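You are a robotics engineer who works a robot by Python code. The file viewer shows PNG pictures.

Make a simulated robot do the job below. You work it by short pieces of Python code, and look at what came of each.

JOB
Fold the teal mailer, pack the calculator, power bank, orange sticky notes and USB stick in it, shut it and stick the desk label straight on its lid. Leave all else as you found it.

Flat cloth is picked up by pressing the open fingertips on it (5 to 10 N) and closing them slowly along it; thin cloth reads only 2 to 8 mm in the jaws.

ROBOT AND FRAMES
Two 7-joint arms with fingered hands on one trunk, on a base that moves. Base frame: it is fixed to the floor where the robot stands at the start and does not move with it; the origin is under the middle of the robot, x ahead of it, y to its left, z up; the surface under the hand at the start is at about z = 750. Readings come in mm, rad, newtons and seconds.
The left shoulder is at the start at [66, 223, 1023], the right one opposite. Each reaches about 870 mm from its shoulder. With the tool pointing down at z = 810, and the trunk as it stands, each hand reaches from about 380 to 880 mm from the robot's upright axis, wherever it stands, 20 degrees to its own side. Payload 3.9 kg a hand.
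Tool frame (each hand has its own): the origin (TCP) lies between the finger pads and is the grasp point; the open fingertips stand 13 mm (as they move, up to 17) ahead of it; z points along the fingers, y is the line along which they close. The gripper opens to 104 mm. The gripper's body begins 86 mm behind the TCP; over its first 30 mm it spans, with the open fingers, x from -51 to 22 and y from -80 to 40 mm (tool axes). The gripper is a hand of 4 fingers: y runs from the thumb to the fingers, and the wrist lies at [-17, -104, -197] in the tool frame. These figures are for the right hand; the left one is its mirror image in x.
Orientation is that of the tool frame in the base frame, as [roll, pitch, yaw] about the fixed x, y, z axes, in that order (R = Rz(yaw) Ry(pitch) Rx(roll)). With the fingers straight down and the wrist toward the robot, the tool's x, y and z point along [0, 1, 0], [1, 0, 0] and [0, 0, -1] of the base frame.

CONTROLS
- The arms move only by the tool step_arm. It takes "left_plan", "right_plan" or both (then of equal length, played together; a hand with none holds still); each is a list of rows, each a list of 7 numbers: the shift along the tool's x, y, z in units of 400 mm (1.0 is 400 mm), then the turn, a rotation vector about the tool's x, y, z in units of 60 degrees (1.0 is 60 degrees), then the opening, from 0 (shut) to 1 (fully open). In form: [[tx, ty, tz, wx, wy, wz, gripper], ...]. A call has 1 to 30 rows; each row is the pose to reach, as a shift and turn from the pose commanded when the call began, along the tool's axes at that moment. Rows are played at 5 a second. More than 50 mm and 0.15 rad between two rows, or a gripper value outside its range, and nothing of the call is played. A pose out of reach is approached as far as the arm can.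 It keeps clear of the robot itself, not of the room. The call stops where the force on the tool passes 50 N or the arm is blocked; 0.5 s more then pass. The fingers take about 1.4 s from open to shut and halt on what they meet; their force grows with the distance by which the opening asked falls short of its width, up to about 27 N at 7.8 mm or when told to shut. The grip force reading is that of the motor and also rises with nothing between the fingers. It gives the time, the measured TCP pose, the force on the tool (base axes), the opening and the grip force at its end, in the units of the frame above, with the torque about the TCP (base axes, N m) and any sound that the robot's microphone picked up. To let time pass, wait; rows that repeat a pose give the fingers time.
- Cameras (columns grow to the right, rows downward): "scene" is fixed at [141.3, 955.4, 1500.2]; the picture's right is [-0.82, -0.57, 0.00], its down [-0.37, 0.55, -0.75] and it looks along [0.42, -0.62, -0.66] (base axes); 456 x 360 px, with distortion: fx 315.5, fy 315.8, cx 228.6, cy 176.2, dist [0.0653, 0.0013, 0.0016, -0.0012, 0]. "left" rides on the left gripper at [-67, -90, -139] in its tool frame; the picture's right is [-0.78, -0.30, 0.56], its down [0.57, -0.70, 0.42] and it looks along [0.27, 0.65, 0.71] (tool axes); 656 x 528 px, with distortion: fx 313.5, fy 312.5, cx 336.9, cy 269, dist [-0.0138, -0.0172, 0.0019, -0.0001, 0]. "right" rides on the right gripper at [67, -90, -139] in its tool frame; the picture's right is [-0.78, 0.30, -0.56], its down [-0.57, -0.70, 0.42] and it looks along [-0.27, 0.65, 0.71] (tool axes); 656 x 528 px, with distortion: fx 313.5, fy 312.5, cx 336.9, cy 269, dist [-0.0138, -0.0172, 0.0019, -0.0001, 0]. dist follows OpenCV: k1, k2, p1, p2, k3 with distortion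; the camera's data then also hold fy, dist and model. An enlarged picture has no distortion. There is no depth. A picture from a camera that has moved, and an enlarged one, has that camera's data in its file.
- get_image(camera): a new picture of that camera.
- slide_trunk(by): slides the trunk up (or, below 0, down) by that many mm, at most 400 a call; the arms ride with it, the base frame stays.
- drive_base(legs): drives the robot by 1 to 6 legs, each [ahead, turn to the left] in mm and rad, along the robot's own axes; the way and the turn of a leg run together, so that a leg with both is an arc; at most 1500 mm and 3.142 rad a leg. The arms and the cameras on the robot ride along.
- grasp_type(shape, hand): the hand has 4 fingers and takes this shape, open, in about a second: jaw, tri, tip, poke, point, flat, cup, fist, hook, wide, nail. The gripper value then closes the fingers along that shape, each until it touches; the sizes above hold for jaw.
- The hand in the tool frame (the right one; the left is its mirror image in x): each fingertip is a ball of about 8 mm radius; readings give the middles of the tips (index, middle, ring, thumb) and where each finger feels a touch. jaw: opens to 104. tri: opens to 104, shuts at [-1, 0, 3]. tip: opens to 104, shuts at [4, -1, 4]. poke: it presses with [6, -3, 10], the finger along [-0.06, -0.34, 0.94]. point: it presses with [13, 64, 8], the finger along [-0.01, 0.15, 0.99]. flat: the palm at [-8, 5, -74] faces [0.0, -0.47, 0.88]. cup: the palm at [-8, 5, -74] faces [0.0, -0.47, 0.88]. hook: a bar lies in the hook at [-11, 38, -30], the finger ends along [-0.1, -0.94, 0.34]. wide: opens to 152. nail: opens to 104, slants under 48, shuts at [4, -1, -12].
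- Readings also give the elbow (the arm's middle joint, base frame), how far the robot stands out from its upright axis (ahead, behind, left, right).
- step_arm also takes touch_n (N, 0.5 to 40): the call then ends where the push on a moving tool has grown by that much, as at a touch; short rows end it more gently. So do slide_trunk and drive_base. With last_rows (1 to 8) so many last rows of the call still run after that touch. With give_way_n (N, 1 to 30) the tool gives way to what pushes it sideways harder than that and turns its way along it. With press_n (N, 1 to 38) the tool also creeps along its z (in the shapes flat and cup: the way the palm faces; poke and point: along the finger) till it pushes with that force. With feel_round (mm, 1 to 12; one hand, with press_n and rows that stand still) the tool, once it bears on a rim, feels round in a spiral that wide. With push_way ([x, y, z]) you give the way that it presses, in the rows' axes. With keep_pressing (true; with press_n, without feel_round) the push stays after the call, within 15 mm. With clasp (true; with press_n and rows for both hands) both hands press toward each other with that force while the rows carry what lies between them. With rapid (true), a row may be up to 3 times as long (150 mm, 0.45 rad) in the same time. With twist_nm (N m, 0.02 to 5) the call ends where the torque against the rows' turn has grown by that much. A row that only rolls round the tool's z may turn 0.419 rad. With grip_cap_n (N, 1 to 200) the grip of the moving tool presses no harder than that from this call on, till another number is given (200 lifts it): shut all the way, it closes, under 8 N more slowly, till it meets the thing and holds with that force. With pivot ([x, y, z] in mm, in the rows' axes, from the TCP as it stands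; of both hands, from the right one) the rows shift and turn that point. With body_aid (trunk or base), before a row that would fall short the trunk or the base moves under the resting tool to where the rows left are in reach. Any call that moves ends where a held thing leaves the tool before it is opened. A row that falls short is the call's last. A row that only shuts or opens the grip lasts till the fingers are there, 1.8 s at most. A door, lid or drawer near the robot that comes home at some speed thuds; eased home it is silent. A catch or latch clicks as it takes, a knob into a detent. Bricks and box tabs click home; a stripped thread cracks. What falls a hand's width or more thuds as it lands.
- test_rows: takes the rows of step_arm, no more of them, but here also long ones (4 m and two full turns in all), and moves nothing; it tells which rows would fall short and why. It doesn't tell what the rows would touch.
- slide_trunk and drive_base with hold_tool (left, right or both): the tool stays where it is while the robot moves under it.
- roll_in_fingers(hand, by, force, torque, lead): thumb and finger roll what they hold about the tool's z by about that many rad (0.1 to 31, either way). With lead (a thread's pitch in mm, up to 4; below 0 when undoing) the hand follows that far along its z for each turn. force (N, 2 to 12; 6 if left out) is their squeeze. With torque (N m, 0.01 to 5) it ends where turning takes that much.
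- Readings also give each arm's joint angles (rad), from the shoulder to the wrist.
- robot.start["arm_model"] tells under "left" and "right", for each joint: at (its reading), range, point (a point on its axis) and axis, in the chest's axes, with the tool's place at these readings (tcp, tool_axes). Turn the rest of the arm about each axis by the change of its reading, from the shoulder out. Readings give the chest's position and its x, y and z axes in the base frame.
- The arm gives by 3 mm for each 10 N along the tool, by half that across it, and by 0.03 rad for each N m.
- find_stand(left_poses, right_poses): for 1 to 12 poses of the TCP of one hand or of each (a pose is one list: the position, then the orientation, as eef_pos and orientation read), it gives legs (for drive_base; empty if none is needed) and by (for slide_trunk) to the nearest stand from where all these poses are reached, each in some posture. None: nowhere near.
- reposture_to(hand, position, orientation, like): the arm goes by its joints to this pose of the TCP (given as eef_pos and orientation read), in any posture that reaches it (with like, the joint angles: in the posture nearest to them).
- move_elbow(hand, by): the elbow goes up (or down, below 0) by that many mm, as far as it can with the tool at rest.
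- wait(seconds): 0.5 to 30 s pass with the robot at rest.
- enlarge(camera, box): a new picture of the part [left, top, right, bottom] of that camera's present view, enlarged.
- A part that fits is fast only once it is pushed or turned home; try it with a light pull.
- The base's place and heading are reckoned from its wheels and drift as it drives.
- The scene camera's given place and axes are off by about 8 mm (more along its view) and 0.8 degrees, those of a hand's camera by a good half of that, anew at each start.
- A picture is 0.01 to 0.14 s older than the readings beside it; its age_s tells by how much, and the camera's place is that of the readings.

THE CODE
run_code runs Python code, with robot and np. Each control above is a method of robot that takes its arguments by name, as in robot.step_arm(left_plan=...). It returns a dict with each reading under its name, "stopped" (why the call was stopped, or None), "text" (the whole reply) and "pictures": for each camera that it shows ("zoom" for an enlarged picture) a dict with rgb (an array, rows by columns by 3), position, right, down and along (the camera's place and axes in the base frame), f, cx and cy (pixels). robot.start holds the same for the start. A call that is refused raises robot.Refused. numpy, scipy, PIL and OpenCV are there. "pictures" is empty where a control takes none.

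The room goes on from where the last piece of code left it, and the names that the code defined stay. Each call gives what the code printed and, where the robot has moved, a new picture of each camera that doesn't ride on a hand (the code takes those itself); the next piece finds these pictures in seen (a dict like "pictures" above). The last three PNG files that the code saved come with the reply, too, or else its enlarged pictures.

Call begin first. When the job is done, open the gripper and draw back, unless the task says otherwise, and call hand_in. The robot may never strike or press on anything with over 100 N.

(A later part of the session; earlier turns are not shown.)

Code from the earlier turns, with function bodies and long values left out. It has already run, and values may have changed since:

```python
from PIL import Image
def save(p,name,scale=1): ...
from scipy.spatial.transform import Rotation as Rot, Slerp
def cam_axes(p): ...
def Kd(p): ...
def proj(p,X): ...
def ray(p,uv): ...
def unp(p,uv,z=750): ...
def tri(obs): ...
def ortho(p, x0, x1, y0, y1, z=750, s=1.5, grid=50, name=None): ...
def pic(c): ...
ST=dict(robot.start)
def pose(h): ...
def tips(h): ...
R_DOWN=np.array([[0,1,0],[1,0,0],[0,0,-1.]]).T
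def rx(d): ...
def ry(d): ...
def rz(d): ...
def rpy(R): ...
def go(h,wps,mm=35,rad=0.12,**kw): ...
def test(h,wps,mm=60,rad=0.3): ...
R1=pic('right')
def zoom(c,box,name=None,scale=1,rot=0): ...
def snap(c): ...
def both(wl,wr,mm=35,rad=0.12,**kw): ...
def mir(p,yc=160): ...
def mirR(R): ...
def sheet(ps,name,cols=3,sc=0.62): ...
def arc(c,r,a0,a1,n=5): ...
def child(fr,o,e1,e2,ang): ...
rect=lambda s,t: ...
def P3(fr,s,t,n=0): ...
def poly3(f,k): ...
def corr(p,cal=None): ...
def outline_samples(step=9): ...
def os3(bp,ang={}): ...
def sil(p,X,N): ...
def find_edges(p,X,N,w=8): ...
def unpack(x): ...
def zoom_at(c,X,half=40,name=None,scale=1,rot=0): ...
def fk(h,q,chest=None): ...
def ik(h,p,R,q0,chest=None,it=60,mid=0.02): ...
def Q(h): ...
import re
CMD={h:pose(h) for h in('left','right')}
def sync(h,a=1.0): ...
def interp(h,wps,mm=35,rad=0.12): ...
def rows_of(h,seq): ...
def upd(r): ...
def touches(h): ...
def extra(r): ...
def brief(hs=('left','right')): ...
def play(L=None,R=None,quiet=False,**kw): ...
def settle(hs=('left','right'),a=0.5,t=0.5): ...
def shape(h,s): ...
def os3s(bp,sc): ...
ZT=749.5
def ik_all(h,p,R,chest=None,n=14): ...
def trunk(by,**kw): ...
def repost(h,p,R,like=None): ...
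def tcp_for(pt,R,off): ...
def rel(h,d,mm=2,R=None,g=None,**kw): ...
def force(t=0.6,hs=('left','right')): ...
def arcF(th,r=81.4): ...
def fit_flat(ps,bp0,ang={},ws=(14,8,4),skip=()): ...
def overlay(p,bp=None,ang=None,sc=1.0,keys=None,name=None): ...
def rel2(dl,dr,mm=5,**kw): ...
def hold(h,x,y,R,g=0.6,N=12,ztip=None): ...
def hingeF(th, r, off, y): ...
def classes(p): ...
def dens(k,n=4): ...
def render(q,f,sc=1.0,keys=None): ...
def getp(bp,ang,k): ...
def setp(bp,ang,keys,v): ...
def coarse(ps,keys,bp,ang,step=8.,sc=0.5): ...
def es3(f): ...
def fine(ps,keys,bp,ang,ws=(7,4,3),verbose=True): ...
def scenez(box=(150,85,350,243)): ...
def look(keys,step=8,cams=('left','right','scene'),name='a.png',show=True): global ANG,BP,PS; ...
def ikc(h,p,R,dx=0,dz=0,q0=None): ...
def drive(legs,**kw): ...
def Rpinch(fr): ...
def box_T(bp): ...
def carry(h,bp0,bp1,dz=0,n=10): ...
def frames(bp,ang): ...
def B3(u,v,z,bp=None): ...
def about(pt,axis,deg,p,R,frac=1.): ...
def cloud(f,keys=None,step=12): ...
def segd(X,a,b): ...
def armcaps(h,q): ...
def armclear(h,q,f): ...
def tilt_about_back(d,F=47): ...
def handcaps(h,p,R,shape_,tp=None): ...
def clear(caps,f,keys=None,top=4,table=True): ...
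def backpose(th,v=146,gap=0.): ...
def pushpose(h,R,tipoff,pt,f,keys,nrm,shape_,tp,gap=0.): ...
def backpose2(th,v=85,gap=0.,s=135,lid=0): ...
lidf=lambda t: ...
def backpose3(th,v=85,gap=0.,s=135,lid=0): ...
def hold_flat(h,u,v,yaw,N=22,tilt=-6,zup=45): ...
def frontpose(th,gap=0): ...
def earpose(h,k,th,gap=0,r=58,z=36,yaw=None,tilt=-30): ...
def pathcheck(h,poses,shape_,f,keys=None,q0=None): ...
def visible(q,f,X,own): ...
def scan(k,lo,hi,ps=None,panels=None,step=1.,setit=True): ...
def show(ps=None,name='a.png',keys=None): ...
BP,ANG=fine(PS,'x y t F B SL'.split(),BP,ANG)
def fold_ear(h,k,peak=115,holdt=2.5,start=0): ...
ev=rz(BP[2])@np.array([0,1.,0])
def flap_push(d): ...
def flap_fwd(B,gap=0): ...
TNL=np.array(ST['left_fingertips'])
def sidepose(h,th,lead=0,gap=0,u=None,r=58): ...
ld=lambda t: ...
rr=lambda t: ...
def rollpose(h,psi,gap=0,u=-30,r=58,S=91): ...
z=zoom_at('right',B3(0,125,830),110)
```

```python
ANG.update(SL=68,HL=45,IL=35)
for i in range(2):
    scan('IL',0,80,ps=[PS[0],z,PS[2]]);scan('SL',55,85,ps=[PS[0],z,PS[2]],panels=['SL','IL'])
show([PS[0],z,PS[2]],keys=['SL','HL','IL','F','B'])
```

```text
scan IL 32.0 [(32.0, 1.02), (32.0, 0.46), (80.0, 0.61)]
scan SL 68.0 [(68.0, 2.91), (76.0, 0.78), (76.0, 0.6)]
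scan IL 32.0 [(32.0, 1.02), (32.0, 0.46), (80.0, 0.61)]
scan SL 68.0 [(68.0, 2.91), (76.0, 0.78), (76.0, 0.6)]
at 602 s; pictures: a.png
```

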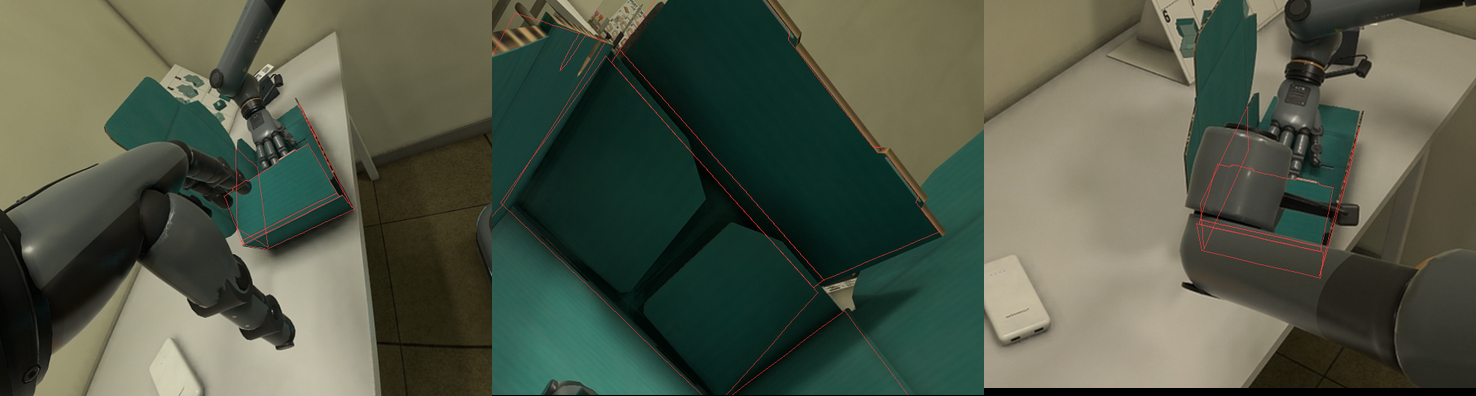

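```python
def jawpose(h,vf,z,vt,u=-8):
    sg=1 if h=='left' else -1
    w=vt-vf-16.;R=rz(BP[2]-sg*90)@R_DOWN
    return (B3(u,sg*(vf+vt)/2,ZT+z+4),R,float(np.clip(w/104,0,1)))
go('left',[jawpose('left',112,170,232)],mm=20,quiet=True);settle(['left']);print((tips('left')-B3(0,0,ZT))@rz(BP[2]))
W=[jawpose('left',*a) for a in((112,135,232),(85,112,205),(63,88,183),(60,64,180))]
r=go('left',W,mm=5,touch_n=12,grip_cap_n=10);force()
z=zoom_at('right',B3(0,115,800),100);sheet([snap('left'),z],'a.png',2,1)
```

```text
[[-19.6 112.4 171.8]
 [  3.3 112.1 170.7]
 [ 26.6 111.6 174.8]
 [ -9.1 231.5 174. ]]
t 610.6  
  L p [465.7 260.7 817.1] d [-0.5  1.  -0.4] F [ 0.5 -0.3  2. ] w 100.9 gf 0.1 {'mid': [491.2, 209.1, 807.8]}
  L p [465.8 260.7 817.1] d [-0.4  1.  -0.4] F [-0.7  0.1  0.8] w 100.9 gf 0.0 {'mid': [491.1, 208.4, 806.8]}
  R p [553.7  13.1 717.3] d [-0.1  1.6  2.5] F [ 0.9 -0.4 24.3] w 96.0 gf 0.0 {'idx': [515.7, 96.0, 751.8], 'mid': [540.2, 113.5, 751.1]}
at 611 s; pictures: scene, a.png
```

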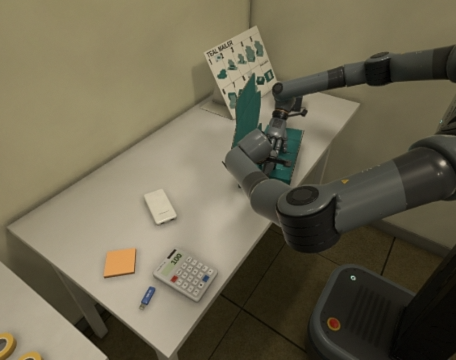

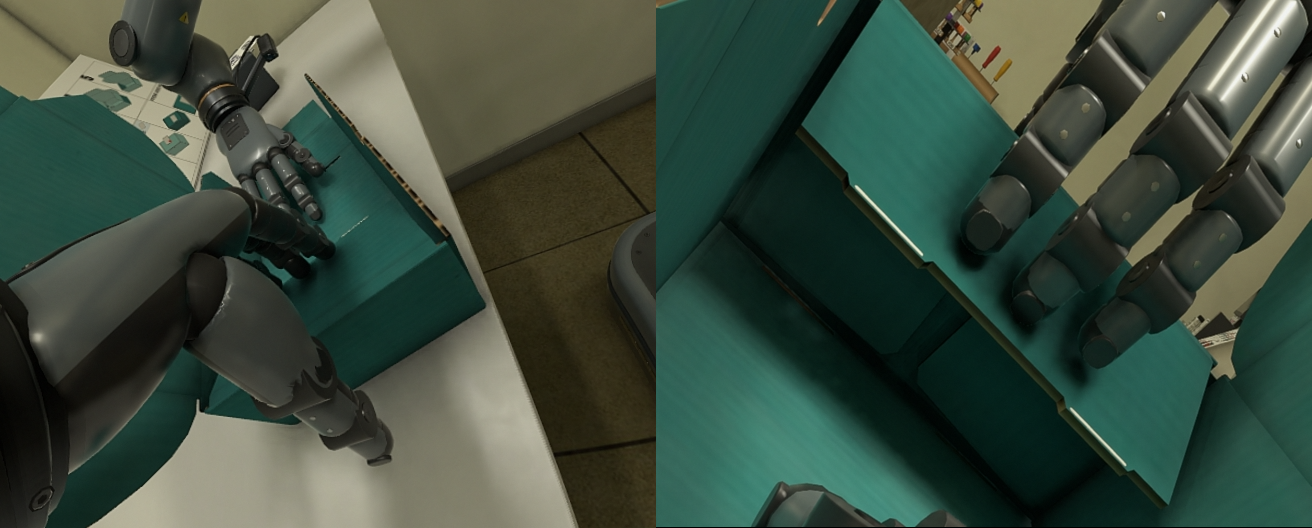

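```python
def seq(h,pts,step=4):
    out=[]
    for a,b in zip(pts[:-1],pts[1:]):
        a=np.array(a,float);b=np.array(b,float);n=max(1,int(np.ceil(abs(b-a).max()/step)))
        out+=[jawpose(h,*(a+(b-a)*i/n)) for i in range(1,n+1)]
    return out
def toB(X):return (np.array(X,float)-B3(0,0,ZT))@rz(BP[2])
r=play(L=seq('left',[(60,64,180),(65,56,140)],5),grip_cap_n=10,touch_n=12);force(hs=['left']);print(toB(tips('left')))
r=play(L=seq('left',[(65,56,140),(72,44,138),(84,33,137),(96,28,137)],3),grip_cap_n=10,touch_n=12);force(hs=['left']);print(toB(tips('left')))
z=zoom_at('right',B3(0,115,790),90);sheet([snap('left'),z],'a.png',2,1)
```

```text
t 613.3  
  L p [471.1 243.2 808.9] d [ 0.2  0.3 -0.6] F [-0.7  0.6  1.3] w 60.7 gf 4.9 {'idx': [470.8, 206.1, 799.3], 'th': [464.1, 268.4, 806.2]}
  L p [471.1 243.  809.1] d [ 0.2  0.1 -0.4] F [-0.2  0.7  0.5] w 55.9 gf 1.8 {'idx': [470.1, 208.8, 798.5], 'mid': [488.5, 209.4, 796.6], 'th': [464.1, 268.7, 806.0]}
[[-18.3  67.4  54.4]
 [  2.9  65.4  55.1]
 [ 24.5  70.7  59.5]
 [ -8.2 136.9  56.8]]
t 616.8  
  L p [466.2 257.7 783.4] d [-0.9  1.4  1.9] F [-1.7  2.3  3.8] w 29.3 gf 10.2 {'idx': [461.4, 240.6, 778.2], 'mid': [481.6, 245.9, 778.6], 'ring': [499.4, 252.0, 781.5], 'th': [462.7, 269.2, 781.6]}
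  L p [466.1 257.4 783.5] d [-1.   1.1  2. ] F [-1.8  2.5  3.7] w 28.5 gf 10.0 {'idx': [461.8, 240.5, 778.8], 'mid': [480.9, 246.2, 778.8], 'ring': [499.9, 251.8, 781.3], 'th': [462.7, 268.7, 782.2]}
[[-18.5  97.   31.5]
 [  1.7  96.3  30.5]
 [ 22.3  97.3  34. ]
 [ -8.7 135.5  31.6]]
at 617 s; pictures: scene, a.png
```

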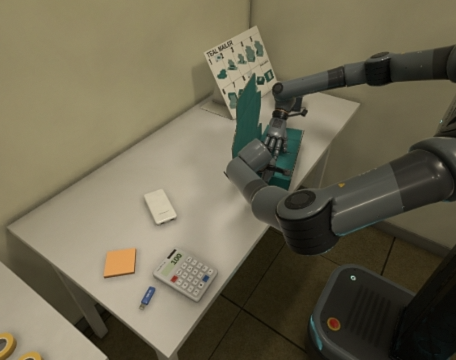

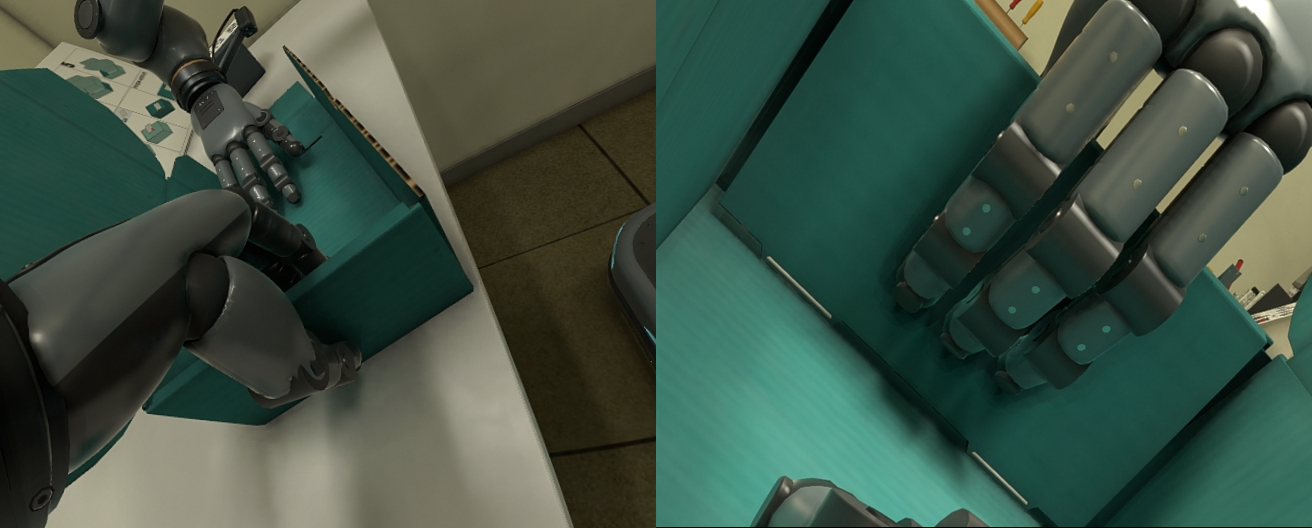

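```python
for a,b in(((96,28,137),(102,28,137)),((102,28,137),(108,28,136.5))):
    r=play(L=seq('left',[a,b],1.5),grip_cap_n=20,touch_n=12);force(hs=['left']);print(toB(tips('left'))[:,1])
z=zoom_at('right',B3(0,115,770),80);sheet([snap('left'),z],'a.png',2,1)
```

```text
t 618.9  
  L p [465.9 259.  782.9] d [-0.4 -0.2  1.4] F [-2.3  0.8  3.7] w 25.3 gf 20.4 {'idx': [460.6, 242.1, 778.3], 'mid': [480.6, 246.6, 778.8], 'ring': [500.1, 253.8, 781.3], 'th': [464.3, 268.5, 780.5]}
  L p [465.9 259.1 782.9] d [-0.4 -0.1  1.4] F [-2.1  0.1  4.2] w 25.2 gf 19.6 {'idx': [462.0, 242.1, 778.3], 'mid': [480.6, 247.5, 779.0], 'ring': [499.2, 254.1, 781.0], 'th': [464.2, 268.8, 781.3]}
[100.1  98.   99.  135.5]
t 620.8  
  L p [464.7 260.4 783. ] d [-0.8 -1.5  1.5] F [ 1.5 -2.8  2.3] w 24.8 gf 19.9 {'idx': [460.2, 242.8, 778.1], 'mid': [478.9, 247.3, 778.7], 'ring': [498.1, 254.9, 781.5], 'th': [462.3, 268.4, 780.7]}
  L p [464.7 260.4 783. ] d [-0.8 -1.5  1.5] F [ 0.7 -3.6  3.1] w 24.8 gf 19.8 {'idx': [460.2, 241.9, 778.8], 'mid': [479.3, 249.0, 778.9], 'ring': [498.2, 255.3, 782.9], 'th': [462.5, 268.6, 780.7]}
[ 99.8  99.5 100.5 136.3]
at 621 s; pictures: scene, a.png
```

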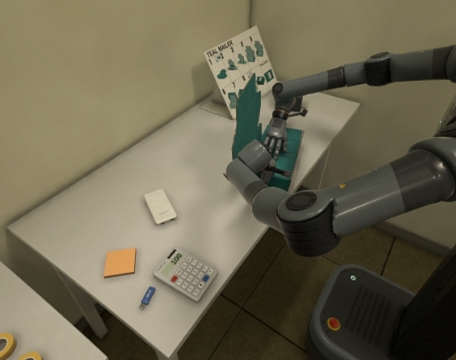

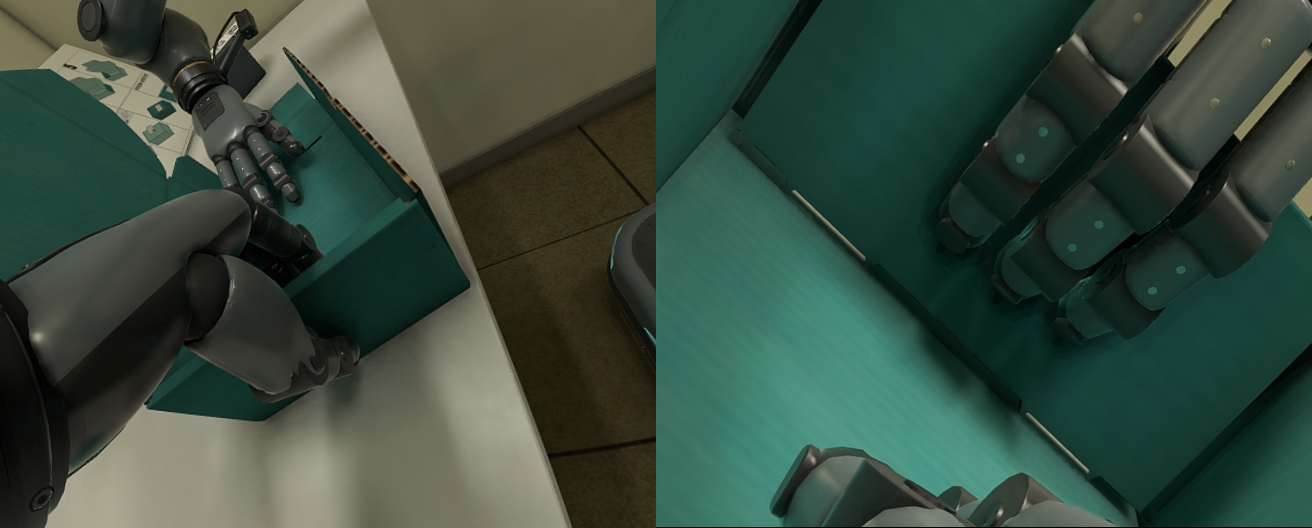

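```python
ANG.update(SL=90,HL=90,IL=75)
z1=zoom_at('right',B3(-50,100,755),32);z2=zoom_at('left',B3(-75,120,825),45);z3=zoom_at('scene',B3(0,120,810),30);z4=zoom_at('right',B3(65,110,810),45)
sheet([z1,z2,Image.fromarray(z3['rgb']).resize((656,518)),z4],'a.png',2,1)
sheet([overlay(z,keys=['base','SL','HL','IL','F','B']) for z in (z1,z2)],'b.png',2,1)
```

```text
at 621 s; pictures: a.png, b.png
```

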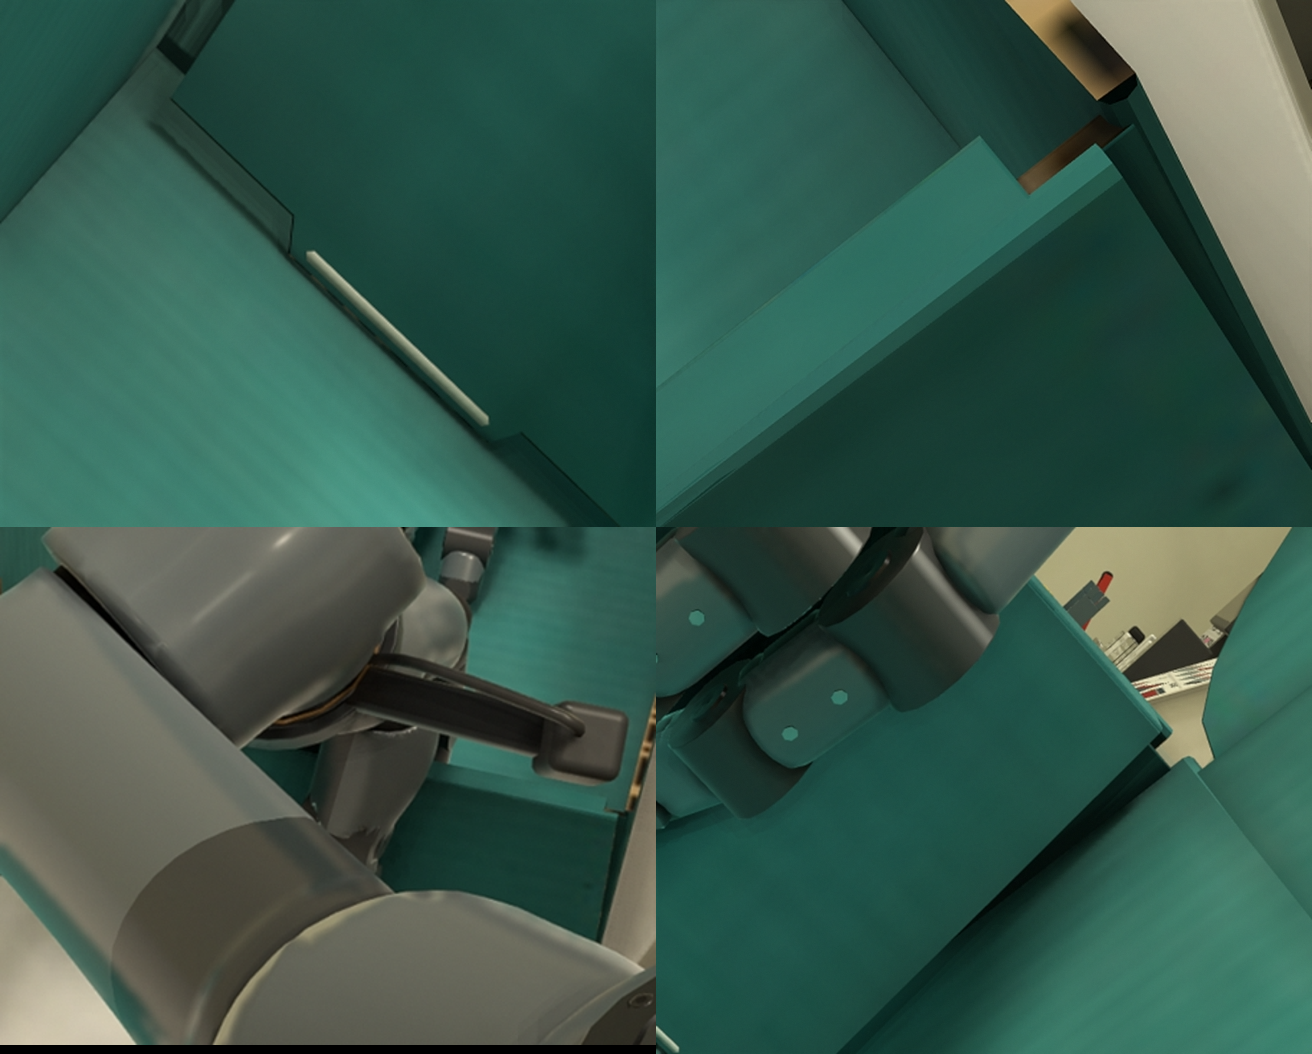

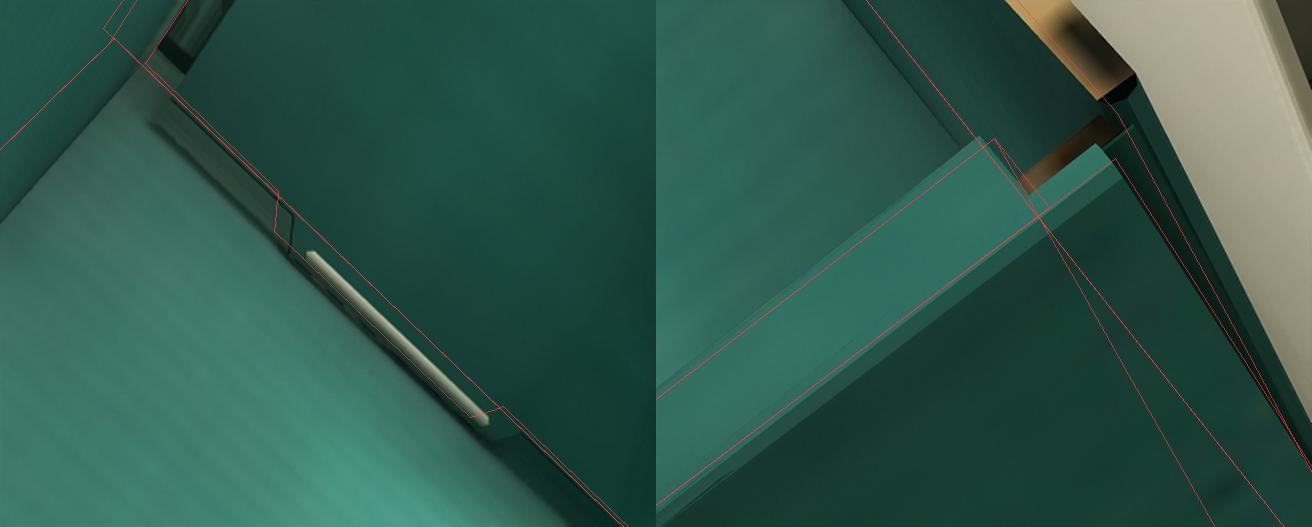

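```python
r=play(L=seq('left',[(104,28,136.5),(93,28,137.5)],3),grip_cap_n=200,quiet=True)
r=play(L=seq('left',[(93,28,137.5),(89,15,137.5)],2),touch_n=8);force(hs=['left']);print(toB(tips('left')))
r=play(L=seq('left',[(89,15,137.5),(108,15,136.5)],1.5),touch_n=15);force(hs=['left']);print(toB(tips('left'))[:,1],extra(r))
z=zoom_at('right',B3(0,115,770),80);sheet([snap('left'),z],'a.png',2,1)
```

```text
t 625.3  
  L p [467.3 253.3 768.7] d [-0.7  0.1  0.2] F [-0.2 -1.  -0.4] w 32.4 gf 0.1 {'idx': [463.1, 233.7, 762.7], 'mid': [482.8, 237.7, 762.6]}
  L p [467.6 253.5 769. ] d [-0.4  0.3  0.5] F [ 0.3 -1.5  0.3] w 31.2 gf 0.1 {'idx': [463.7, 234.4, 763.0]}
[[-17.2  89.6  15.5]
 [  2.4  89.8  15.5]
 [ 23.4  89.3  19.3]
 [ -8.2 138.2  16.7]]
t 629.7  
  L p [464.7 264.7 767.8] d [-0.8  2.8 -0.7] F [-1.8  3.3 -1.5] w 13.6 gf 14.5 {'idx': [458.6, 257.0, 765.9], 'mid': [477.4, 261.7, 766.3], 'th': [465.0, 267.6, 767.0]}
  L p [465.4 262.8 769.6] d [-0.1  0.9  1.1] F [-0.5  1.  -0.2] w 14.8 gf 5.1 {'idx': [458.9, 255.9, 767.2], 'th': [463.7, 267.8, 767.5]}
[111.  108.9 107.7 135.9]
at 630 s; pictures: scene, a.png
```

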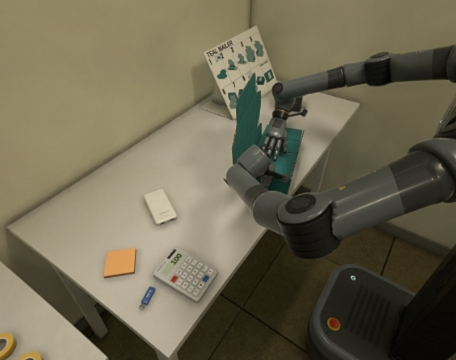

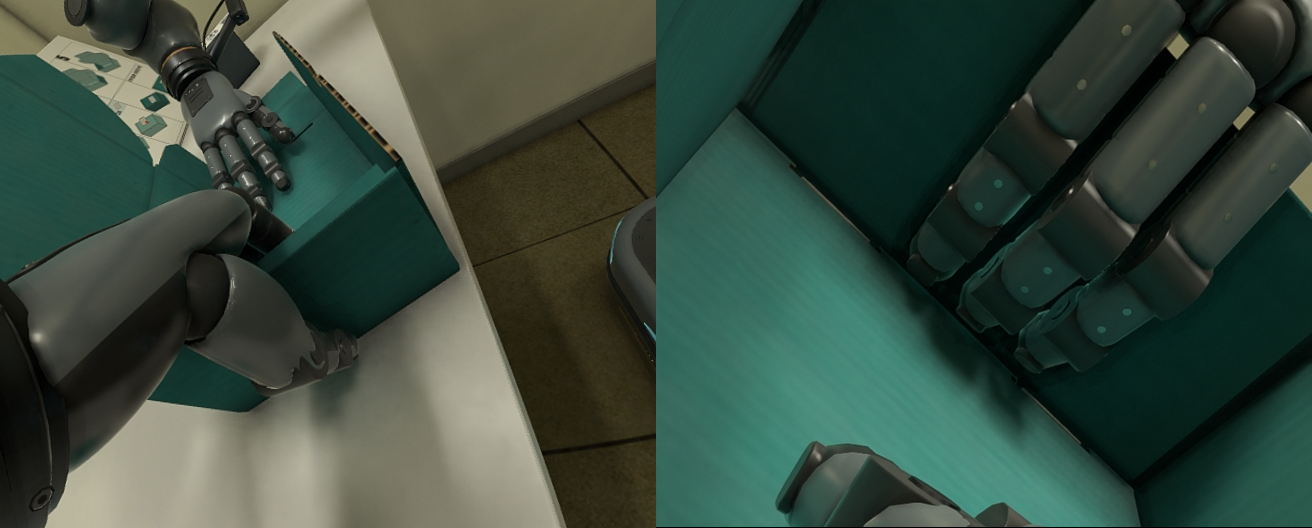

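```python
r=play(L=seq('left',[(108,15,136.5),(113,15,135.5)],1),touch_n=15);print([k for k in r if 'sound' in k or 'hear' in k]);force(hs=['left'])
z1=zoom_at('right',B3(-45,118,753),28);z2=zoom_at('right',B3(45,118,753),28);sheet([z1,z2],'a.png',2,1)
```

```text
t 632.0  
  L p [465.  264.6 769.3] d [-0.   0.8  0.8] F [-1.2  0.6  0.8] w 8.9 gf 11.1 {'idx': [458.0, 256.8, 766.2], 'mid': [476.9, 262.7, 766.4], 'th': [464.2, 268.8, 767.1]}
[]
  L p [465.  264.4 769.5] d [-0.   0.6  1. ] F [-0.2 -0.5  0.7] w 8.9 gf 8.6 {'idx': [458.2, 258.3, 766.4], 'mid': [476.5, 262.2, 766.8], 'th': [464.1, 268.4, 767.4]}
at 633 s; pictures: scene, a.png
```

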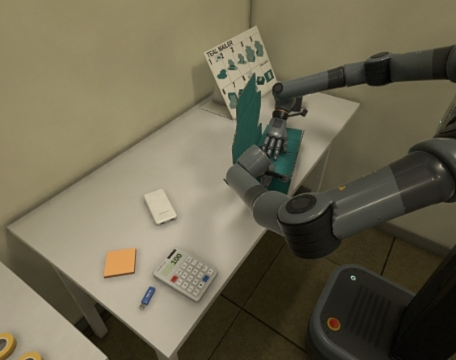

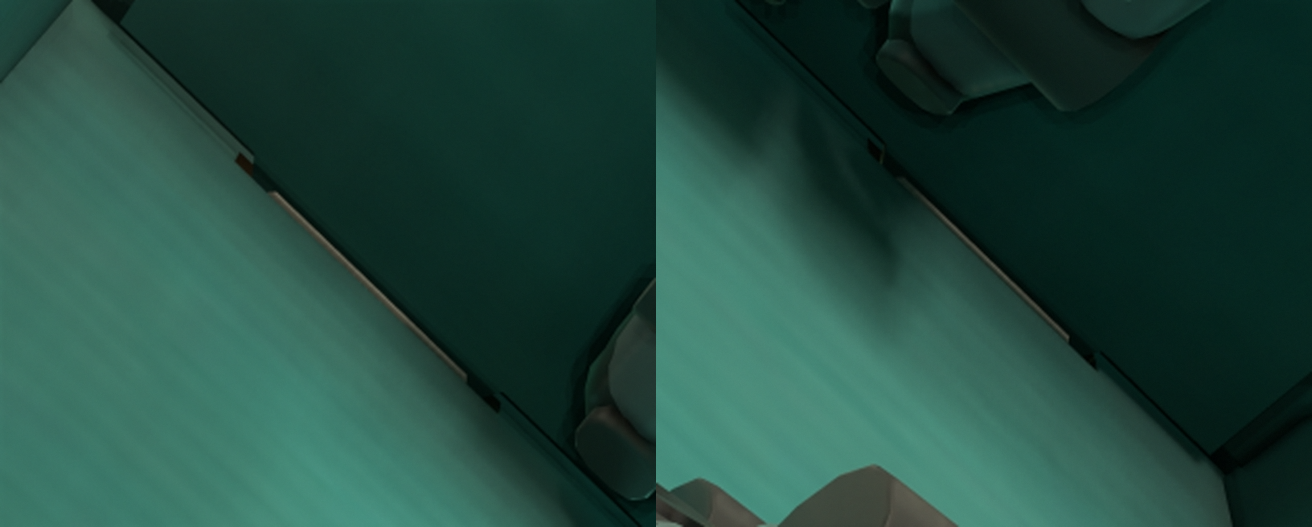

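```python
_upd0=upd;LOG=[]
def upd(r):
    LOG.append(r.get('text',''))
    for l in r.get('text','').split('\n'):
        if re.search('sound|click|thud|heard|crack|mic',l):print('  SOUND:',l)
    return _upd0(r)
r=play(L=seq('left',[(113,15,135.5),(114.5,15,134.5)],1));force(1,hs=['left'])
r=play(L=seq('left',[(114.5,15,134.5),(95,15,150)],2),quiet=True);force(1,hs=['left'])
z1=zoom_at('right',B3(-45,118,753),28)
go('left',[jawpose('left',95,125,150),jawpose('left',150,170,230)],mm=15,quiet=True)
ANG.update(SL=90,HL=90,IL=90,FL=90,BL=90)
look('x y t F B LID SL',step=2,show=False)
z2=zoom_at('right',B3(0,118,790),85);sheet([z1,z2],'a.png',2,1);show(name='b.png')
```

```text
t 633.5  
  L p [464.9 264.6 769.5] d [-0.   0.6  1. ] F [ 0.  -3.4  0. ] w 7.8 gf 15.6 {'idx': [458.2, 256.9, 766.4], 'mid': [476.6, 262.7, 766.4], 'ring': [494.6, 267.8, 769.2], 'th': [464.2, 269.0, 768.2]}
  L p [465.  264.6 769.8] d [0.1 0.6 1.3] F [-0.1 -3.4  0.3] w 7.0 gf 11.4 {'idx': [458.3, 257.5, 766.0], 'mid': [477.3, 262.3, 766.8], 'ring': [495.6, 268.2, 770.0], 'th': [464.3, 268.3, 767.8]}
  L p [464.9 262.5 769.4] d [-0.6  0.4  0.9] F [-0.5  0.5 -0.9] w 37.4 gf 0.0 
fit x=508.9 y=147.4 t=15.6 F=87.1 B=86.6 LID=-0.1 SL=105.7? [116, 29, 124] 0.51
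at 643 s; pictures: scene, a.png, b.png
```

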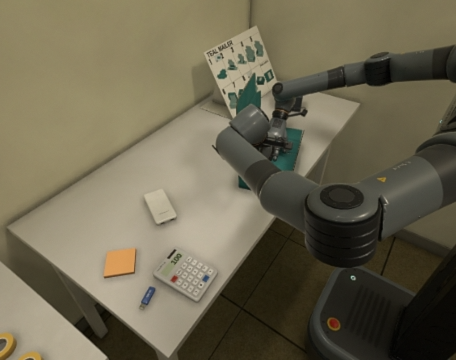

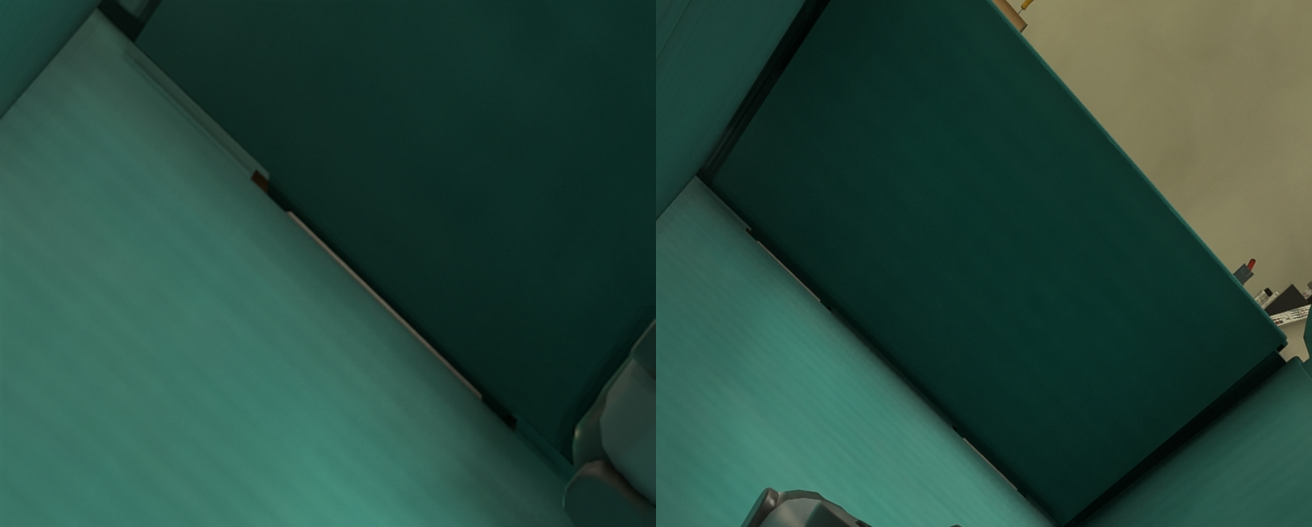

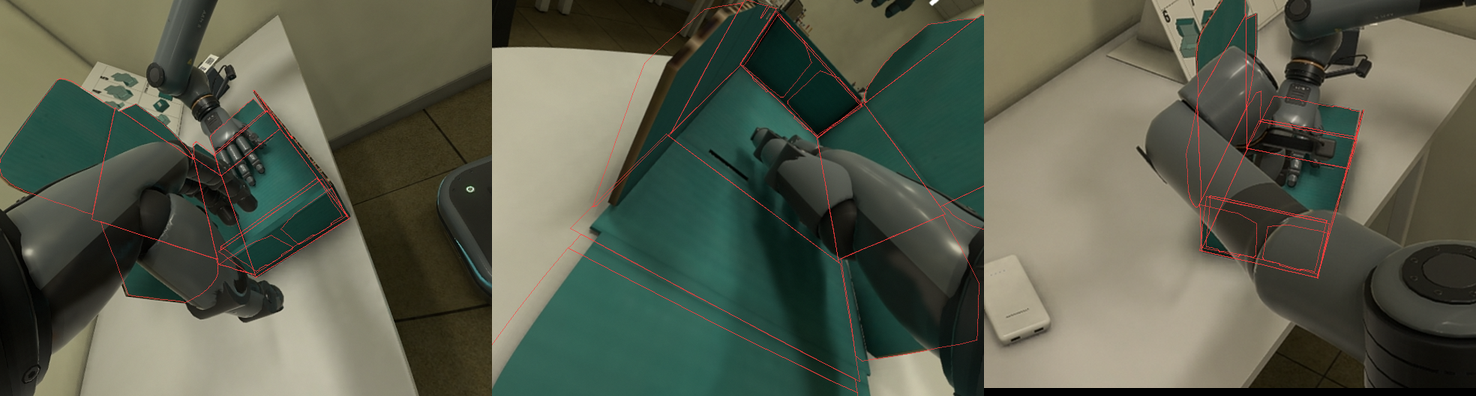

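```python
ANG['SL']=90;BP=[507,147,15.7];ev=rz(BP[2])@np.array([0,1.,0]);eu=rz(BP[2])@np.array([1.,0,0])
rel('right',[0,0,35],mm=10,quiet=True);settle(['right'],a=1)
go('right',[(CMD['right'][0]-ev*170+[0,0,30]-eu*10,),([430,-130,900],rz(50)@R_DOWN)],mm=20,quiet=True);print(ST['right_elbow'])
look('x y t F B LID',step=0,show=False)
go('left',[jawpose('left',98,130,148),jawpose('left',98,45,148)],mm=15,quiet=True)
go('left',[(None,None,0)],grip_cap_n=22);force(hs=['left'])
BPn=[506,178,-16]
W=carry('left',BP,BPn,1.5,16);test('left',W)
```

```text
t 646.7  right hand out of reach, approached as far as the arm can: row 7 (row 7: the arm is stretched; short by 16.0 mm and 0.0 rad)
  R p [ 579.7 -102.   759.7] d [0. 0. 0.] F [1.  0.  0.6] w 0.1 gf 0.0 
[311.9, -137.6, 1083.1]
fit x=509.0 y=138.8 t=16.5 F=87.2 B=88.1 LID=-2.6 [157, 19, 122] 0.43
t 652.0  
  L p [465.7 253.3 800.1] d [-0.6 -1.1  1.6] F [ 1.1 -0.2  0.4] w 6.4 gf 4.5 {'idx': [458.6, 248.7, 795.1], 'th': [462.9, 261.0, 796.7]}
  L p [465.8 253.3 799.7] d [-0.5 -1.1  1.2] F [-0.1  0.3  0.6] w 6.0 gf 21.9 {'idx': [460.4, 247.9, 796.4], 'mid': [477.1, 252.7, 796.5], 'ring': [496.2, 258.0, 799.5], 'th': [464.0, 258.9, 798.3]}
every row is in reach
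left fingertips at the last pose, as now bent (base frame): [[523.0, 292.0, 796.0], [540.0, 287.0, 797.0], [558.0, 281.0, 800.0], [536.0, 310.0, 798.0]]
at 653 s; pictures: scene, 751_zoom.png
```

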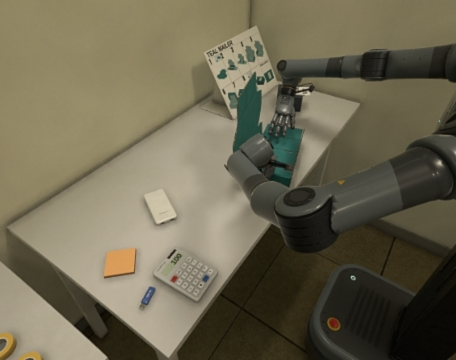

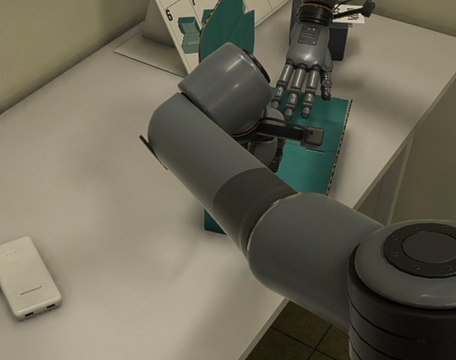

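```python
go('right',[(CMD['right'][0]+[-8,0,50],),(CMD['right'][0]+[-50,-5,120],rz(90)@R_DOWN),([440,-110,910],rz(50)@R_DOWN)],mm=20,quiet=True);print(ST['right_elbow'],tips('right')[1])
look('x y t F B LID',step=2,show=False)
W=carry('left',BP,BPn,1.5,16)
go('left',W,quiet=True);rel('left',[0,0,-1.5],quiet=True);force(hs=['left']);BP=list(BPn)
look('x y t F B LID DR',step=3)
```

```text
[83.3, -343.9, 1229.5] [514.5 -37.6 931.3]
fit x=511.2 y=137.7 t=16.4 F=86.2 B=88.2 LID=-3.1 [73, 101, 185] 0.74
  L p [530.5 301.8 799.2] d [-0.2  1.2  0.7] F [0.3 0.5 0.8] w 4.3 gf 21.7 {'idx': [521.2, 299.6, 795.1], 'mid': [539.7, 296.9, 797.4], 'ring': [558.5, 294.0, 798.5], 'th': [532.5, 307.3, 797.4]}
fit x=521.6 y=177.0 t=-10.0 F=83.3 B=86.0 LID=0.3 DR=5.5 [51, 127, 85] 0.5
at 661 s; pictures: scene, a.png
```

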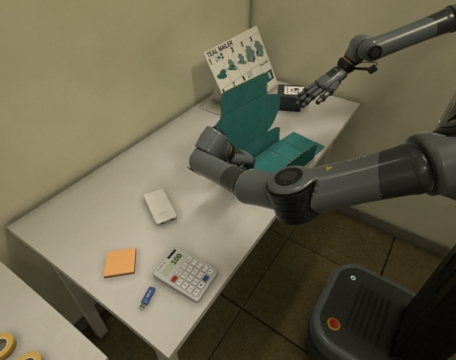

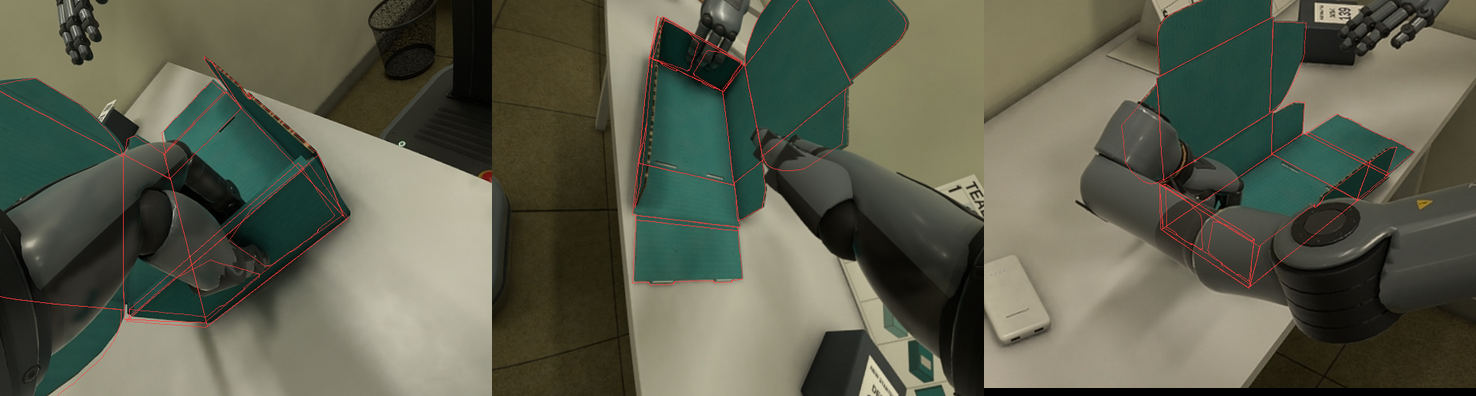

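```python
BPn=[505,178,-17.5]
go('left',carry('left',BP,BPn,1.5,8),quiet=True);rel('left',[0,0,-1.5],quiet=True);BP=list(BPn)
go('left',[(None,None,0.3)],grip_cap_n=200,quiet=True);rel('left',[0,0,85],mm=15,quiet=True)
look('x y t F B LID DR',step=2,show=False)
RHL=rz(BP[2]-78)@R_DOWN
pt=B3(-8,66,775)
print(clear(handcaps('left',B3(-8,66,764),RHL,'jaw'),frames(BP,ANG),['F','B','IL','HL','DL','LID'],6,False))
hold('left',pt[0],pt[1],RHL,0.3,N=25)
look('x y t F B LID DR',step=0)
print(B3(-77,-292,0))
```

```text
fit x=504.0 y=178.0 t=-16.3 F=89.5 B=83.1 LID=3.6 DR=4.6 [68, 148, 70] 0.67
th0:-0(IL) th:6(IL) flange:24(IL) palm:33(HL) ring:44(B) cam:51(HL)
t 670.7 STOP: stopped in row 7 (left hand): the force on the tool changed by as much as was asked; the commanded pose now li 
  L p [514.5 243.8 766.5] d [0. 0. 0.] F [-0.2 -0.5  0.1] w 31.1 gf 0.1 {'idx': [499.3, 221.3, 753.8]}
  L p [515.2 242.8 765. ] d [-0.1  0.1  0.3] F [-2.   2.9 27.1] w 30.4 gf 0.1 {'idx': [500.5, 219.1, 752.2], 'th': [513.7, 271.8, 752.1]}
fit x=504.7 y=178.3 t=-16.4 F=90.2 B=84.4 LID=1.4 DR=3.5 [86, 120, 78] 0.42
[348.5 -80.1   0. ]
at 673 s; pictures: scene, a.png
```

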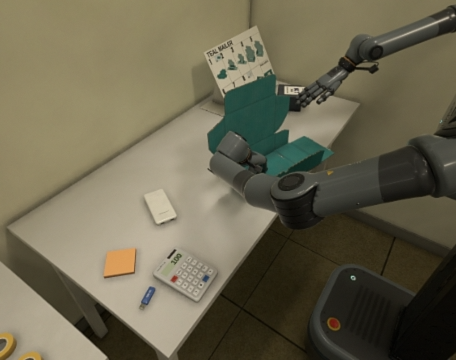

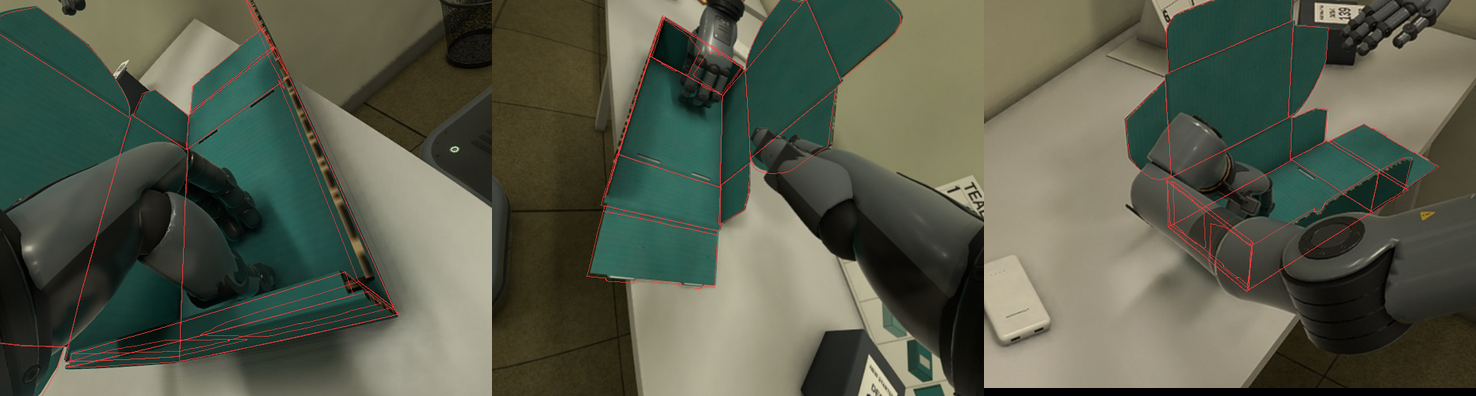

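```python
ev=rz(BP[2])@np.array([0,1.,0]);eu=rz(BP[2])@np.array([1.,0,0])
go('right',[(B3(-90,-340,850),rz(BP[2]+75)@ry(-25)@R_DOWN)],mm=20,quiet=True)
shape('right','point');settle(['right']);TPR=np.array(ST['right_fingertips']);print(TPR.tolist(),np.round(Q('right'),2).tolist(),ST['right_elbow'])
ANG.update(FR=0,BR=0)
for k in('FR','BR'):
    pathcheck('right',[(t,earpose('right',k,t)) for t in(0,60,118)],'point',lambda t:frames(BP,{**ANG,k:t,**({'FR':88} if k=='BR' else {})}))
test('right',[earpose('right','FR',t) for t in(0,30,60,90,118)]+[(B3(40,-370,800),earpose('right','BR',0)[1])]+[earpose('right','BR',t) for t in(0,30,60,90,120)]);
p,R=earpose('right','BR',0,gap=10);print([(n,np.round(a),np.round(b)) for n,a,b,r_ in handcaps('right',p-ev*50+[0,0,25],R,'point') if n in('wrist','flange','cam')])
```

```text
[[13.5, 63.3, -0.3], [-11.0, -6.7, -56.0], [-30.4, -10.2, -60.4], [19.5, 29.7, -27.0]] [-0.71, 1.05, 0.33, 2.26, 2.04, -0.85, -1.2] [-93.6, -306.0, 1072.4]
0 e0 m0.33 idx:1(FR) ring:17(IR) mid:19(FR) th:24(FR)
60 e0 m0.64 idx:1(FR) ring:17(IR) mid:18(IR) th:31(SR)
118 e0 m0.76 idx:1(FR) mid:17(SR) ring:17(SR) th:31(SR)
0 e0 m0.51 idx:1(BR) th:14(BR) mid:17(table) ring:17(table)
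60 e0 m0.73 idx:1(BR) mid:22(IR) ring:23(IR) th:34(BR)
118 e0 m0.86 idx:1(BR) palm:11(DR) ring:15(BR) mid:23(SR)
every row is in reach
right fingertips at the last pose, as now bent (base frame): [[504.0, 71.0, 791.0], [502.0, -20.0, 805.0], [519.0, -31.0, 808.0], [486.0, 33.0, 798.0]]
[('flange', array([ 552., -240.,  863.]), array([ 551., -254.,  868.])), ('wrist', array([ 547., -289.,  884.]), array([ 544., -318.,  896.])), ('cam', array([ 465., -268.,  853.]), array([ 464., -273.,  857.]))]
at 678 s; pictures: scene
```

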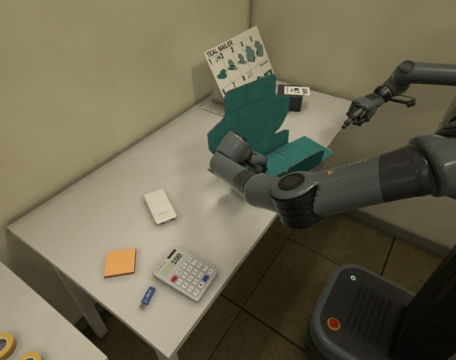

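```python
SD=zoom_at('scene',[640,-310,810],26,'a.png',2)
R1c=dict(R1);R1c['cam']='right';R1c['hp']=(np.array([519.8,-287.2,1008.6]),Rot.from_euler('xyz',np.radians([179.9,0.1,75.2])).as_matrix())
```

```text
at 678 s; pictures: a.png
```

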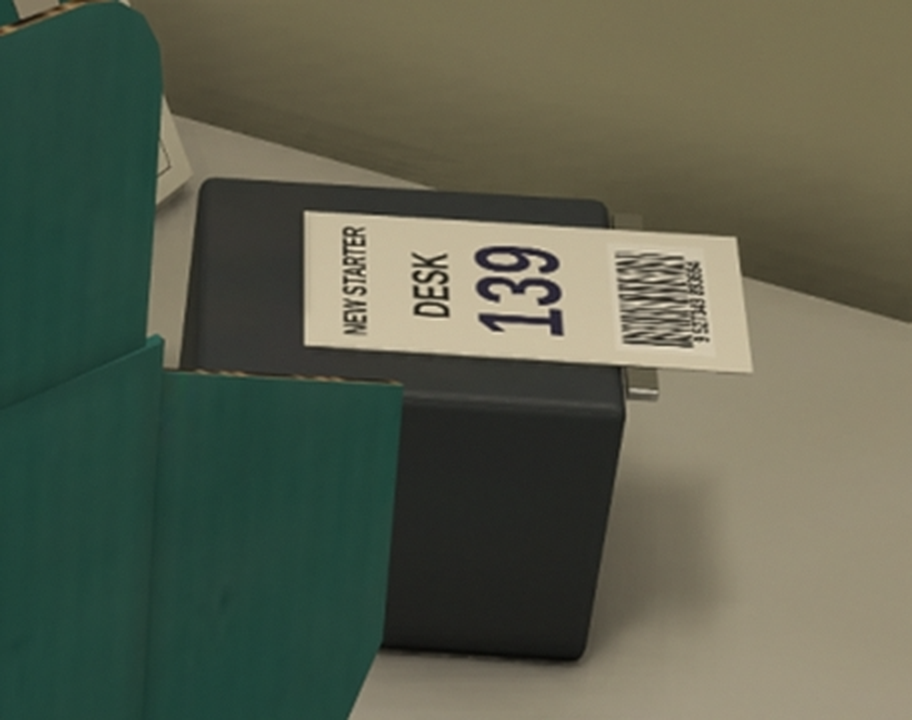

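```python
a=corr(R1c);b=corr(SD)
LAB=[]
for nm,u1,u2 in(('TL',(380,383),(305,345)),('TR',(457,382),(304,211)),('BR',(491,503),(737,237)),('BL',(413,517),(753,373))):
    X,e=tri([(a,(np.array(u1)+.5)/1.5-.5),(b,(np.array(u2)+.5)/2-.5)]);LAB.append(X);print(nm,X,np.round(e,1))
LAB=np.array(LAB);print(np.linalg.norm(LAB-np.roll(LAB,-1,0),axis=1))
print(unp(b,(np.array([(205,182),(605,200),(622,412)])+.5)/2-.5,LAB[:,2].mean()-1))
```

```text
TL [ 670.5 -270.4  826.9] [1.1 1.1]
TR [ 704.4 -337.1  827.8] [1.2 1.2]
BR [ 602.3 -388.6  827.4] [0.4 0.4]
BL [ 570.2 -323.6  825.8] [1.4 1.4]
[ 74.8 114.4  72.5 113.5]
[[ 734.2 -339.5  826. ]
 [ 640.8 -391.3  826. ]
 [ 587.6 -284.5  826. ]]
at 678 s; pictures: none, as the robot has not moved
```

```python
def quad(P,n=14): 
    s,t=np.meshgrid(np.linspace(0,1,n),np.linspace(0,1,n));s=s.ravel()[:,None];t=t.ravel()[:,None];P=np.array(P,float)
    return (1-s)*(1-t)*P[0]+s*(1-t)*P[1]+s*t*P[2]+(1-s)*t*P[3]
DTOP=np.array([[734,-339,826],[641,-391,826],[587,-284,826],[681,-232,826.]])
OBS=np.r_[quad(LAB),np.concatenate([quad(DTOP-[0,0,d]) for d in(0,25,50,75)])]
def obs_clear(h,p,R,sh): return round(min((segd(OBS,a,b)-r_).min() for n,a,b,r_ in handcaps(h,p,R,sh)))
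_earpose=earpose
def earpose(h,k,th,gap=0):
    if k=='BR': return _earpose(h,k,th,gap,yaw=np.interp(th,[0,90],[-92,-88]),tilt=np.interp(th,[10,80],[-16,-30]))
    return _earpose(h,k,th,gap)
pathcheck('right',[(t,earpose('right','BR',t)) for t in(0,20,45,80,118)],'point',lambda t:frames(BP,{**ANG,'BR':t,'FR':88}))
p,R=earpose('right','BR',0,gap=10)
print([obs_clear('right',*earpose('right','BR',t),'point') for t in(0,20,45,80,118)],obs_clear('right',p-ev*50+[0,0,25],R,'point'),obs_clear('right',earpose('right','BR',75)[0]-ev*110+[0,0,50],earpose('right','BR',75)[1],'point'))
fold_ear('right','FR',peak=117);show()
```

```text
0 e0 m0.81 idx:1(BR) th:10(BR) mid:31(BR) palm:31(BR)
20 e0 m0.81 idx:1(BR) th:16(BR) mid:33(table) ring:33(table)
45 e0 m0.82 idx:1(BR) th:26(BR) mid:28(IR) ring:29(table)
80 e0 m0.84 idx:1(BR) ring:23(HR) mid:23(SR) th:37(SR)
118 e0 m0.89 idx:1(BR) palm:13(DR) ring:17(BR) th:23(FR)
[73, 86, 99, 117, 131] 73 124
  L p [515.4 242.9 764.8] d [0.1 0.2 0.1] F [-2.5  3.5 25.3] w 30.9 gf 0.1 {'idx': [500.8, 219.0, 751.3], 'th': [514.1, 271.0, 752.0]}
  R p [445.3  27.3 754.2] d [-2.4 -1.  -0. ] F [ 0.  -1.1  0.7] w 96.0 gf 0.0 {'idx': [445.6, 93.4, 784.2]}
fit x=506.5 y=179.9 t=-16.5 F=85.7 B=85.4 LID=1.5 [198, 79] 0.31
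scan FR 83.0 [(81.0, 0.97), (84.0, 0.86)]
at 693 s; pictures: scene, a.png
```

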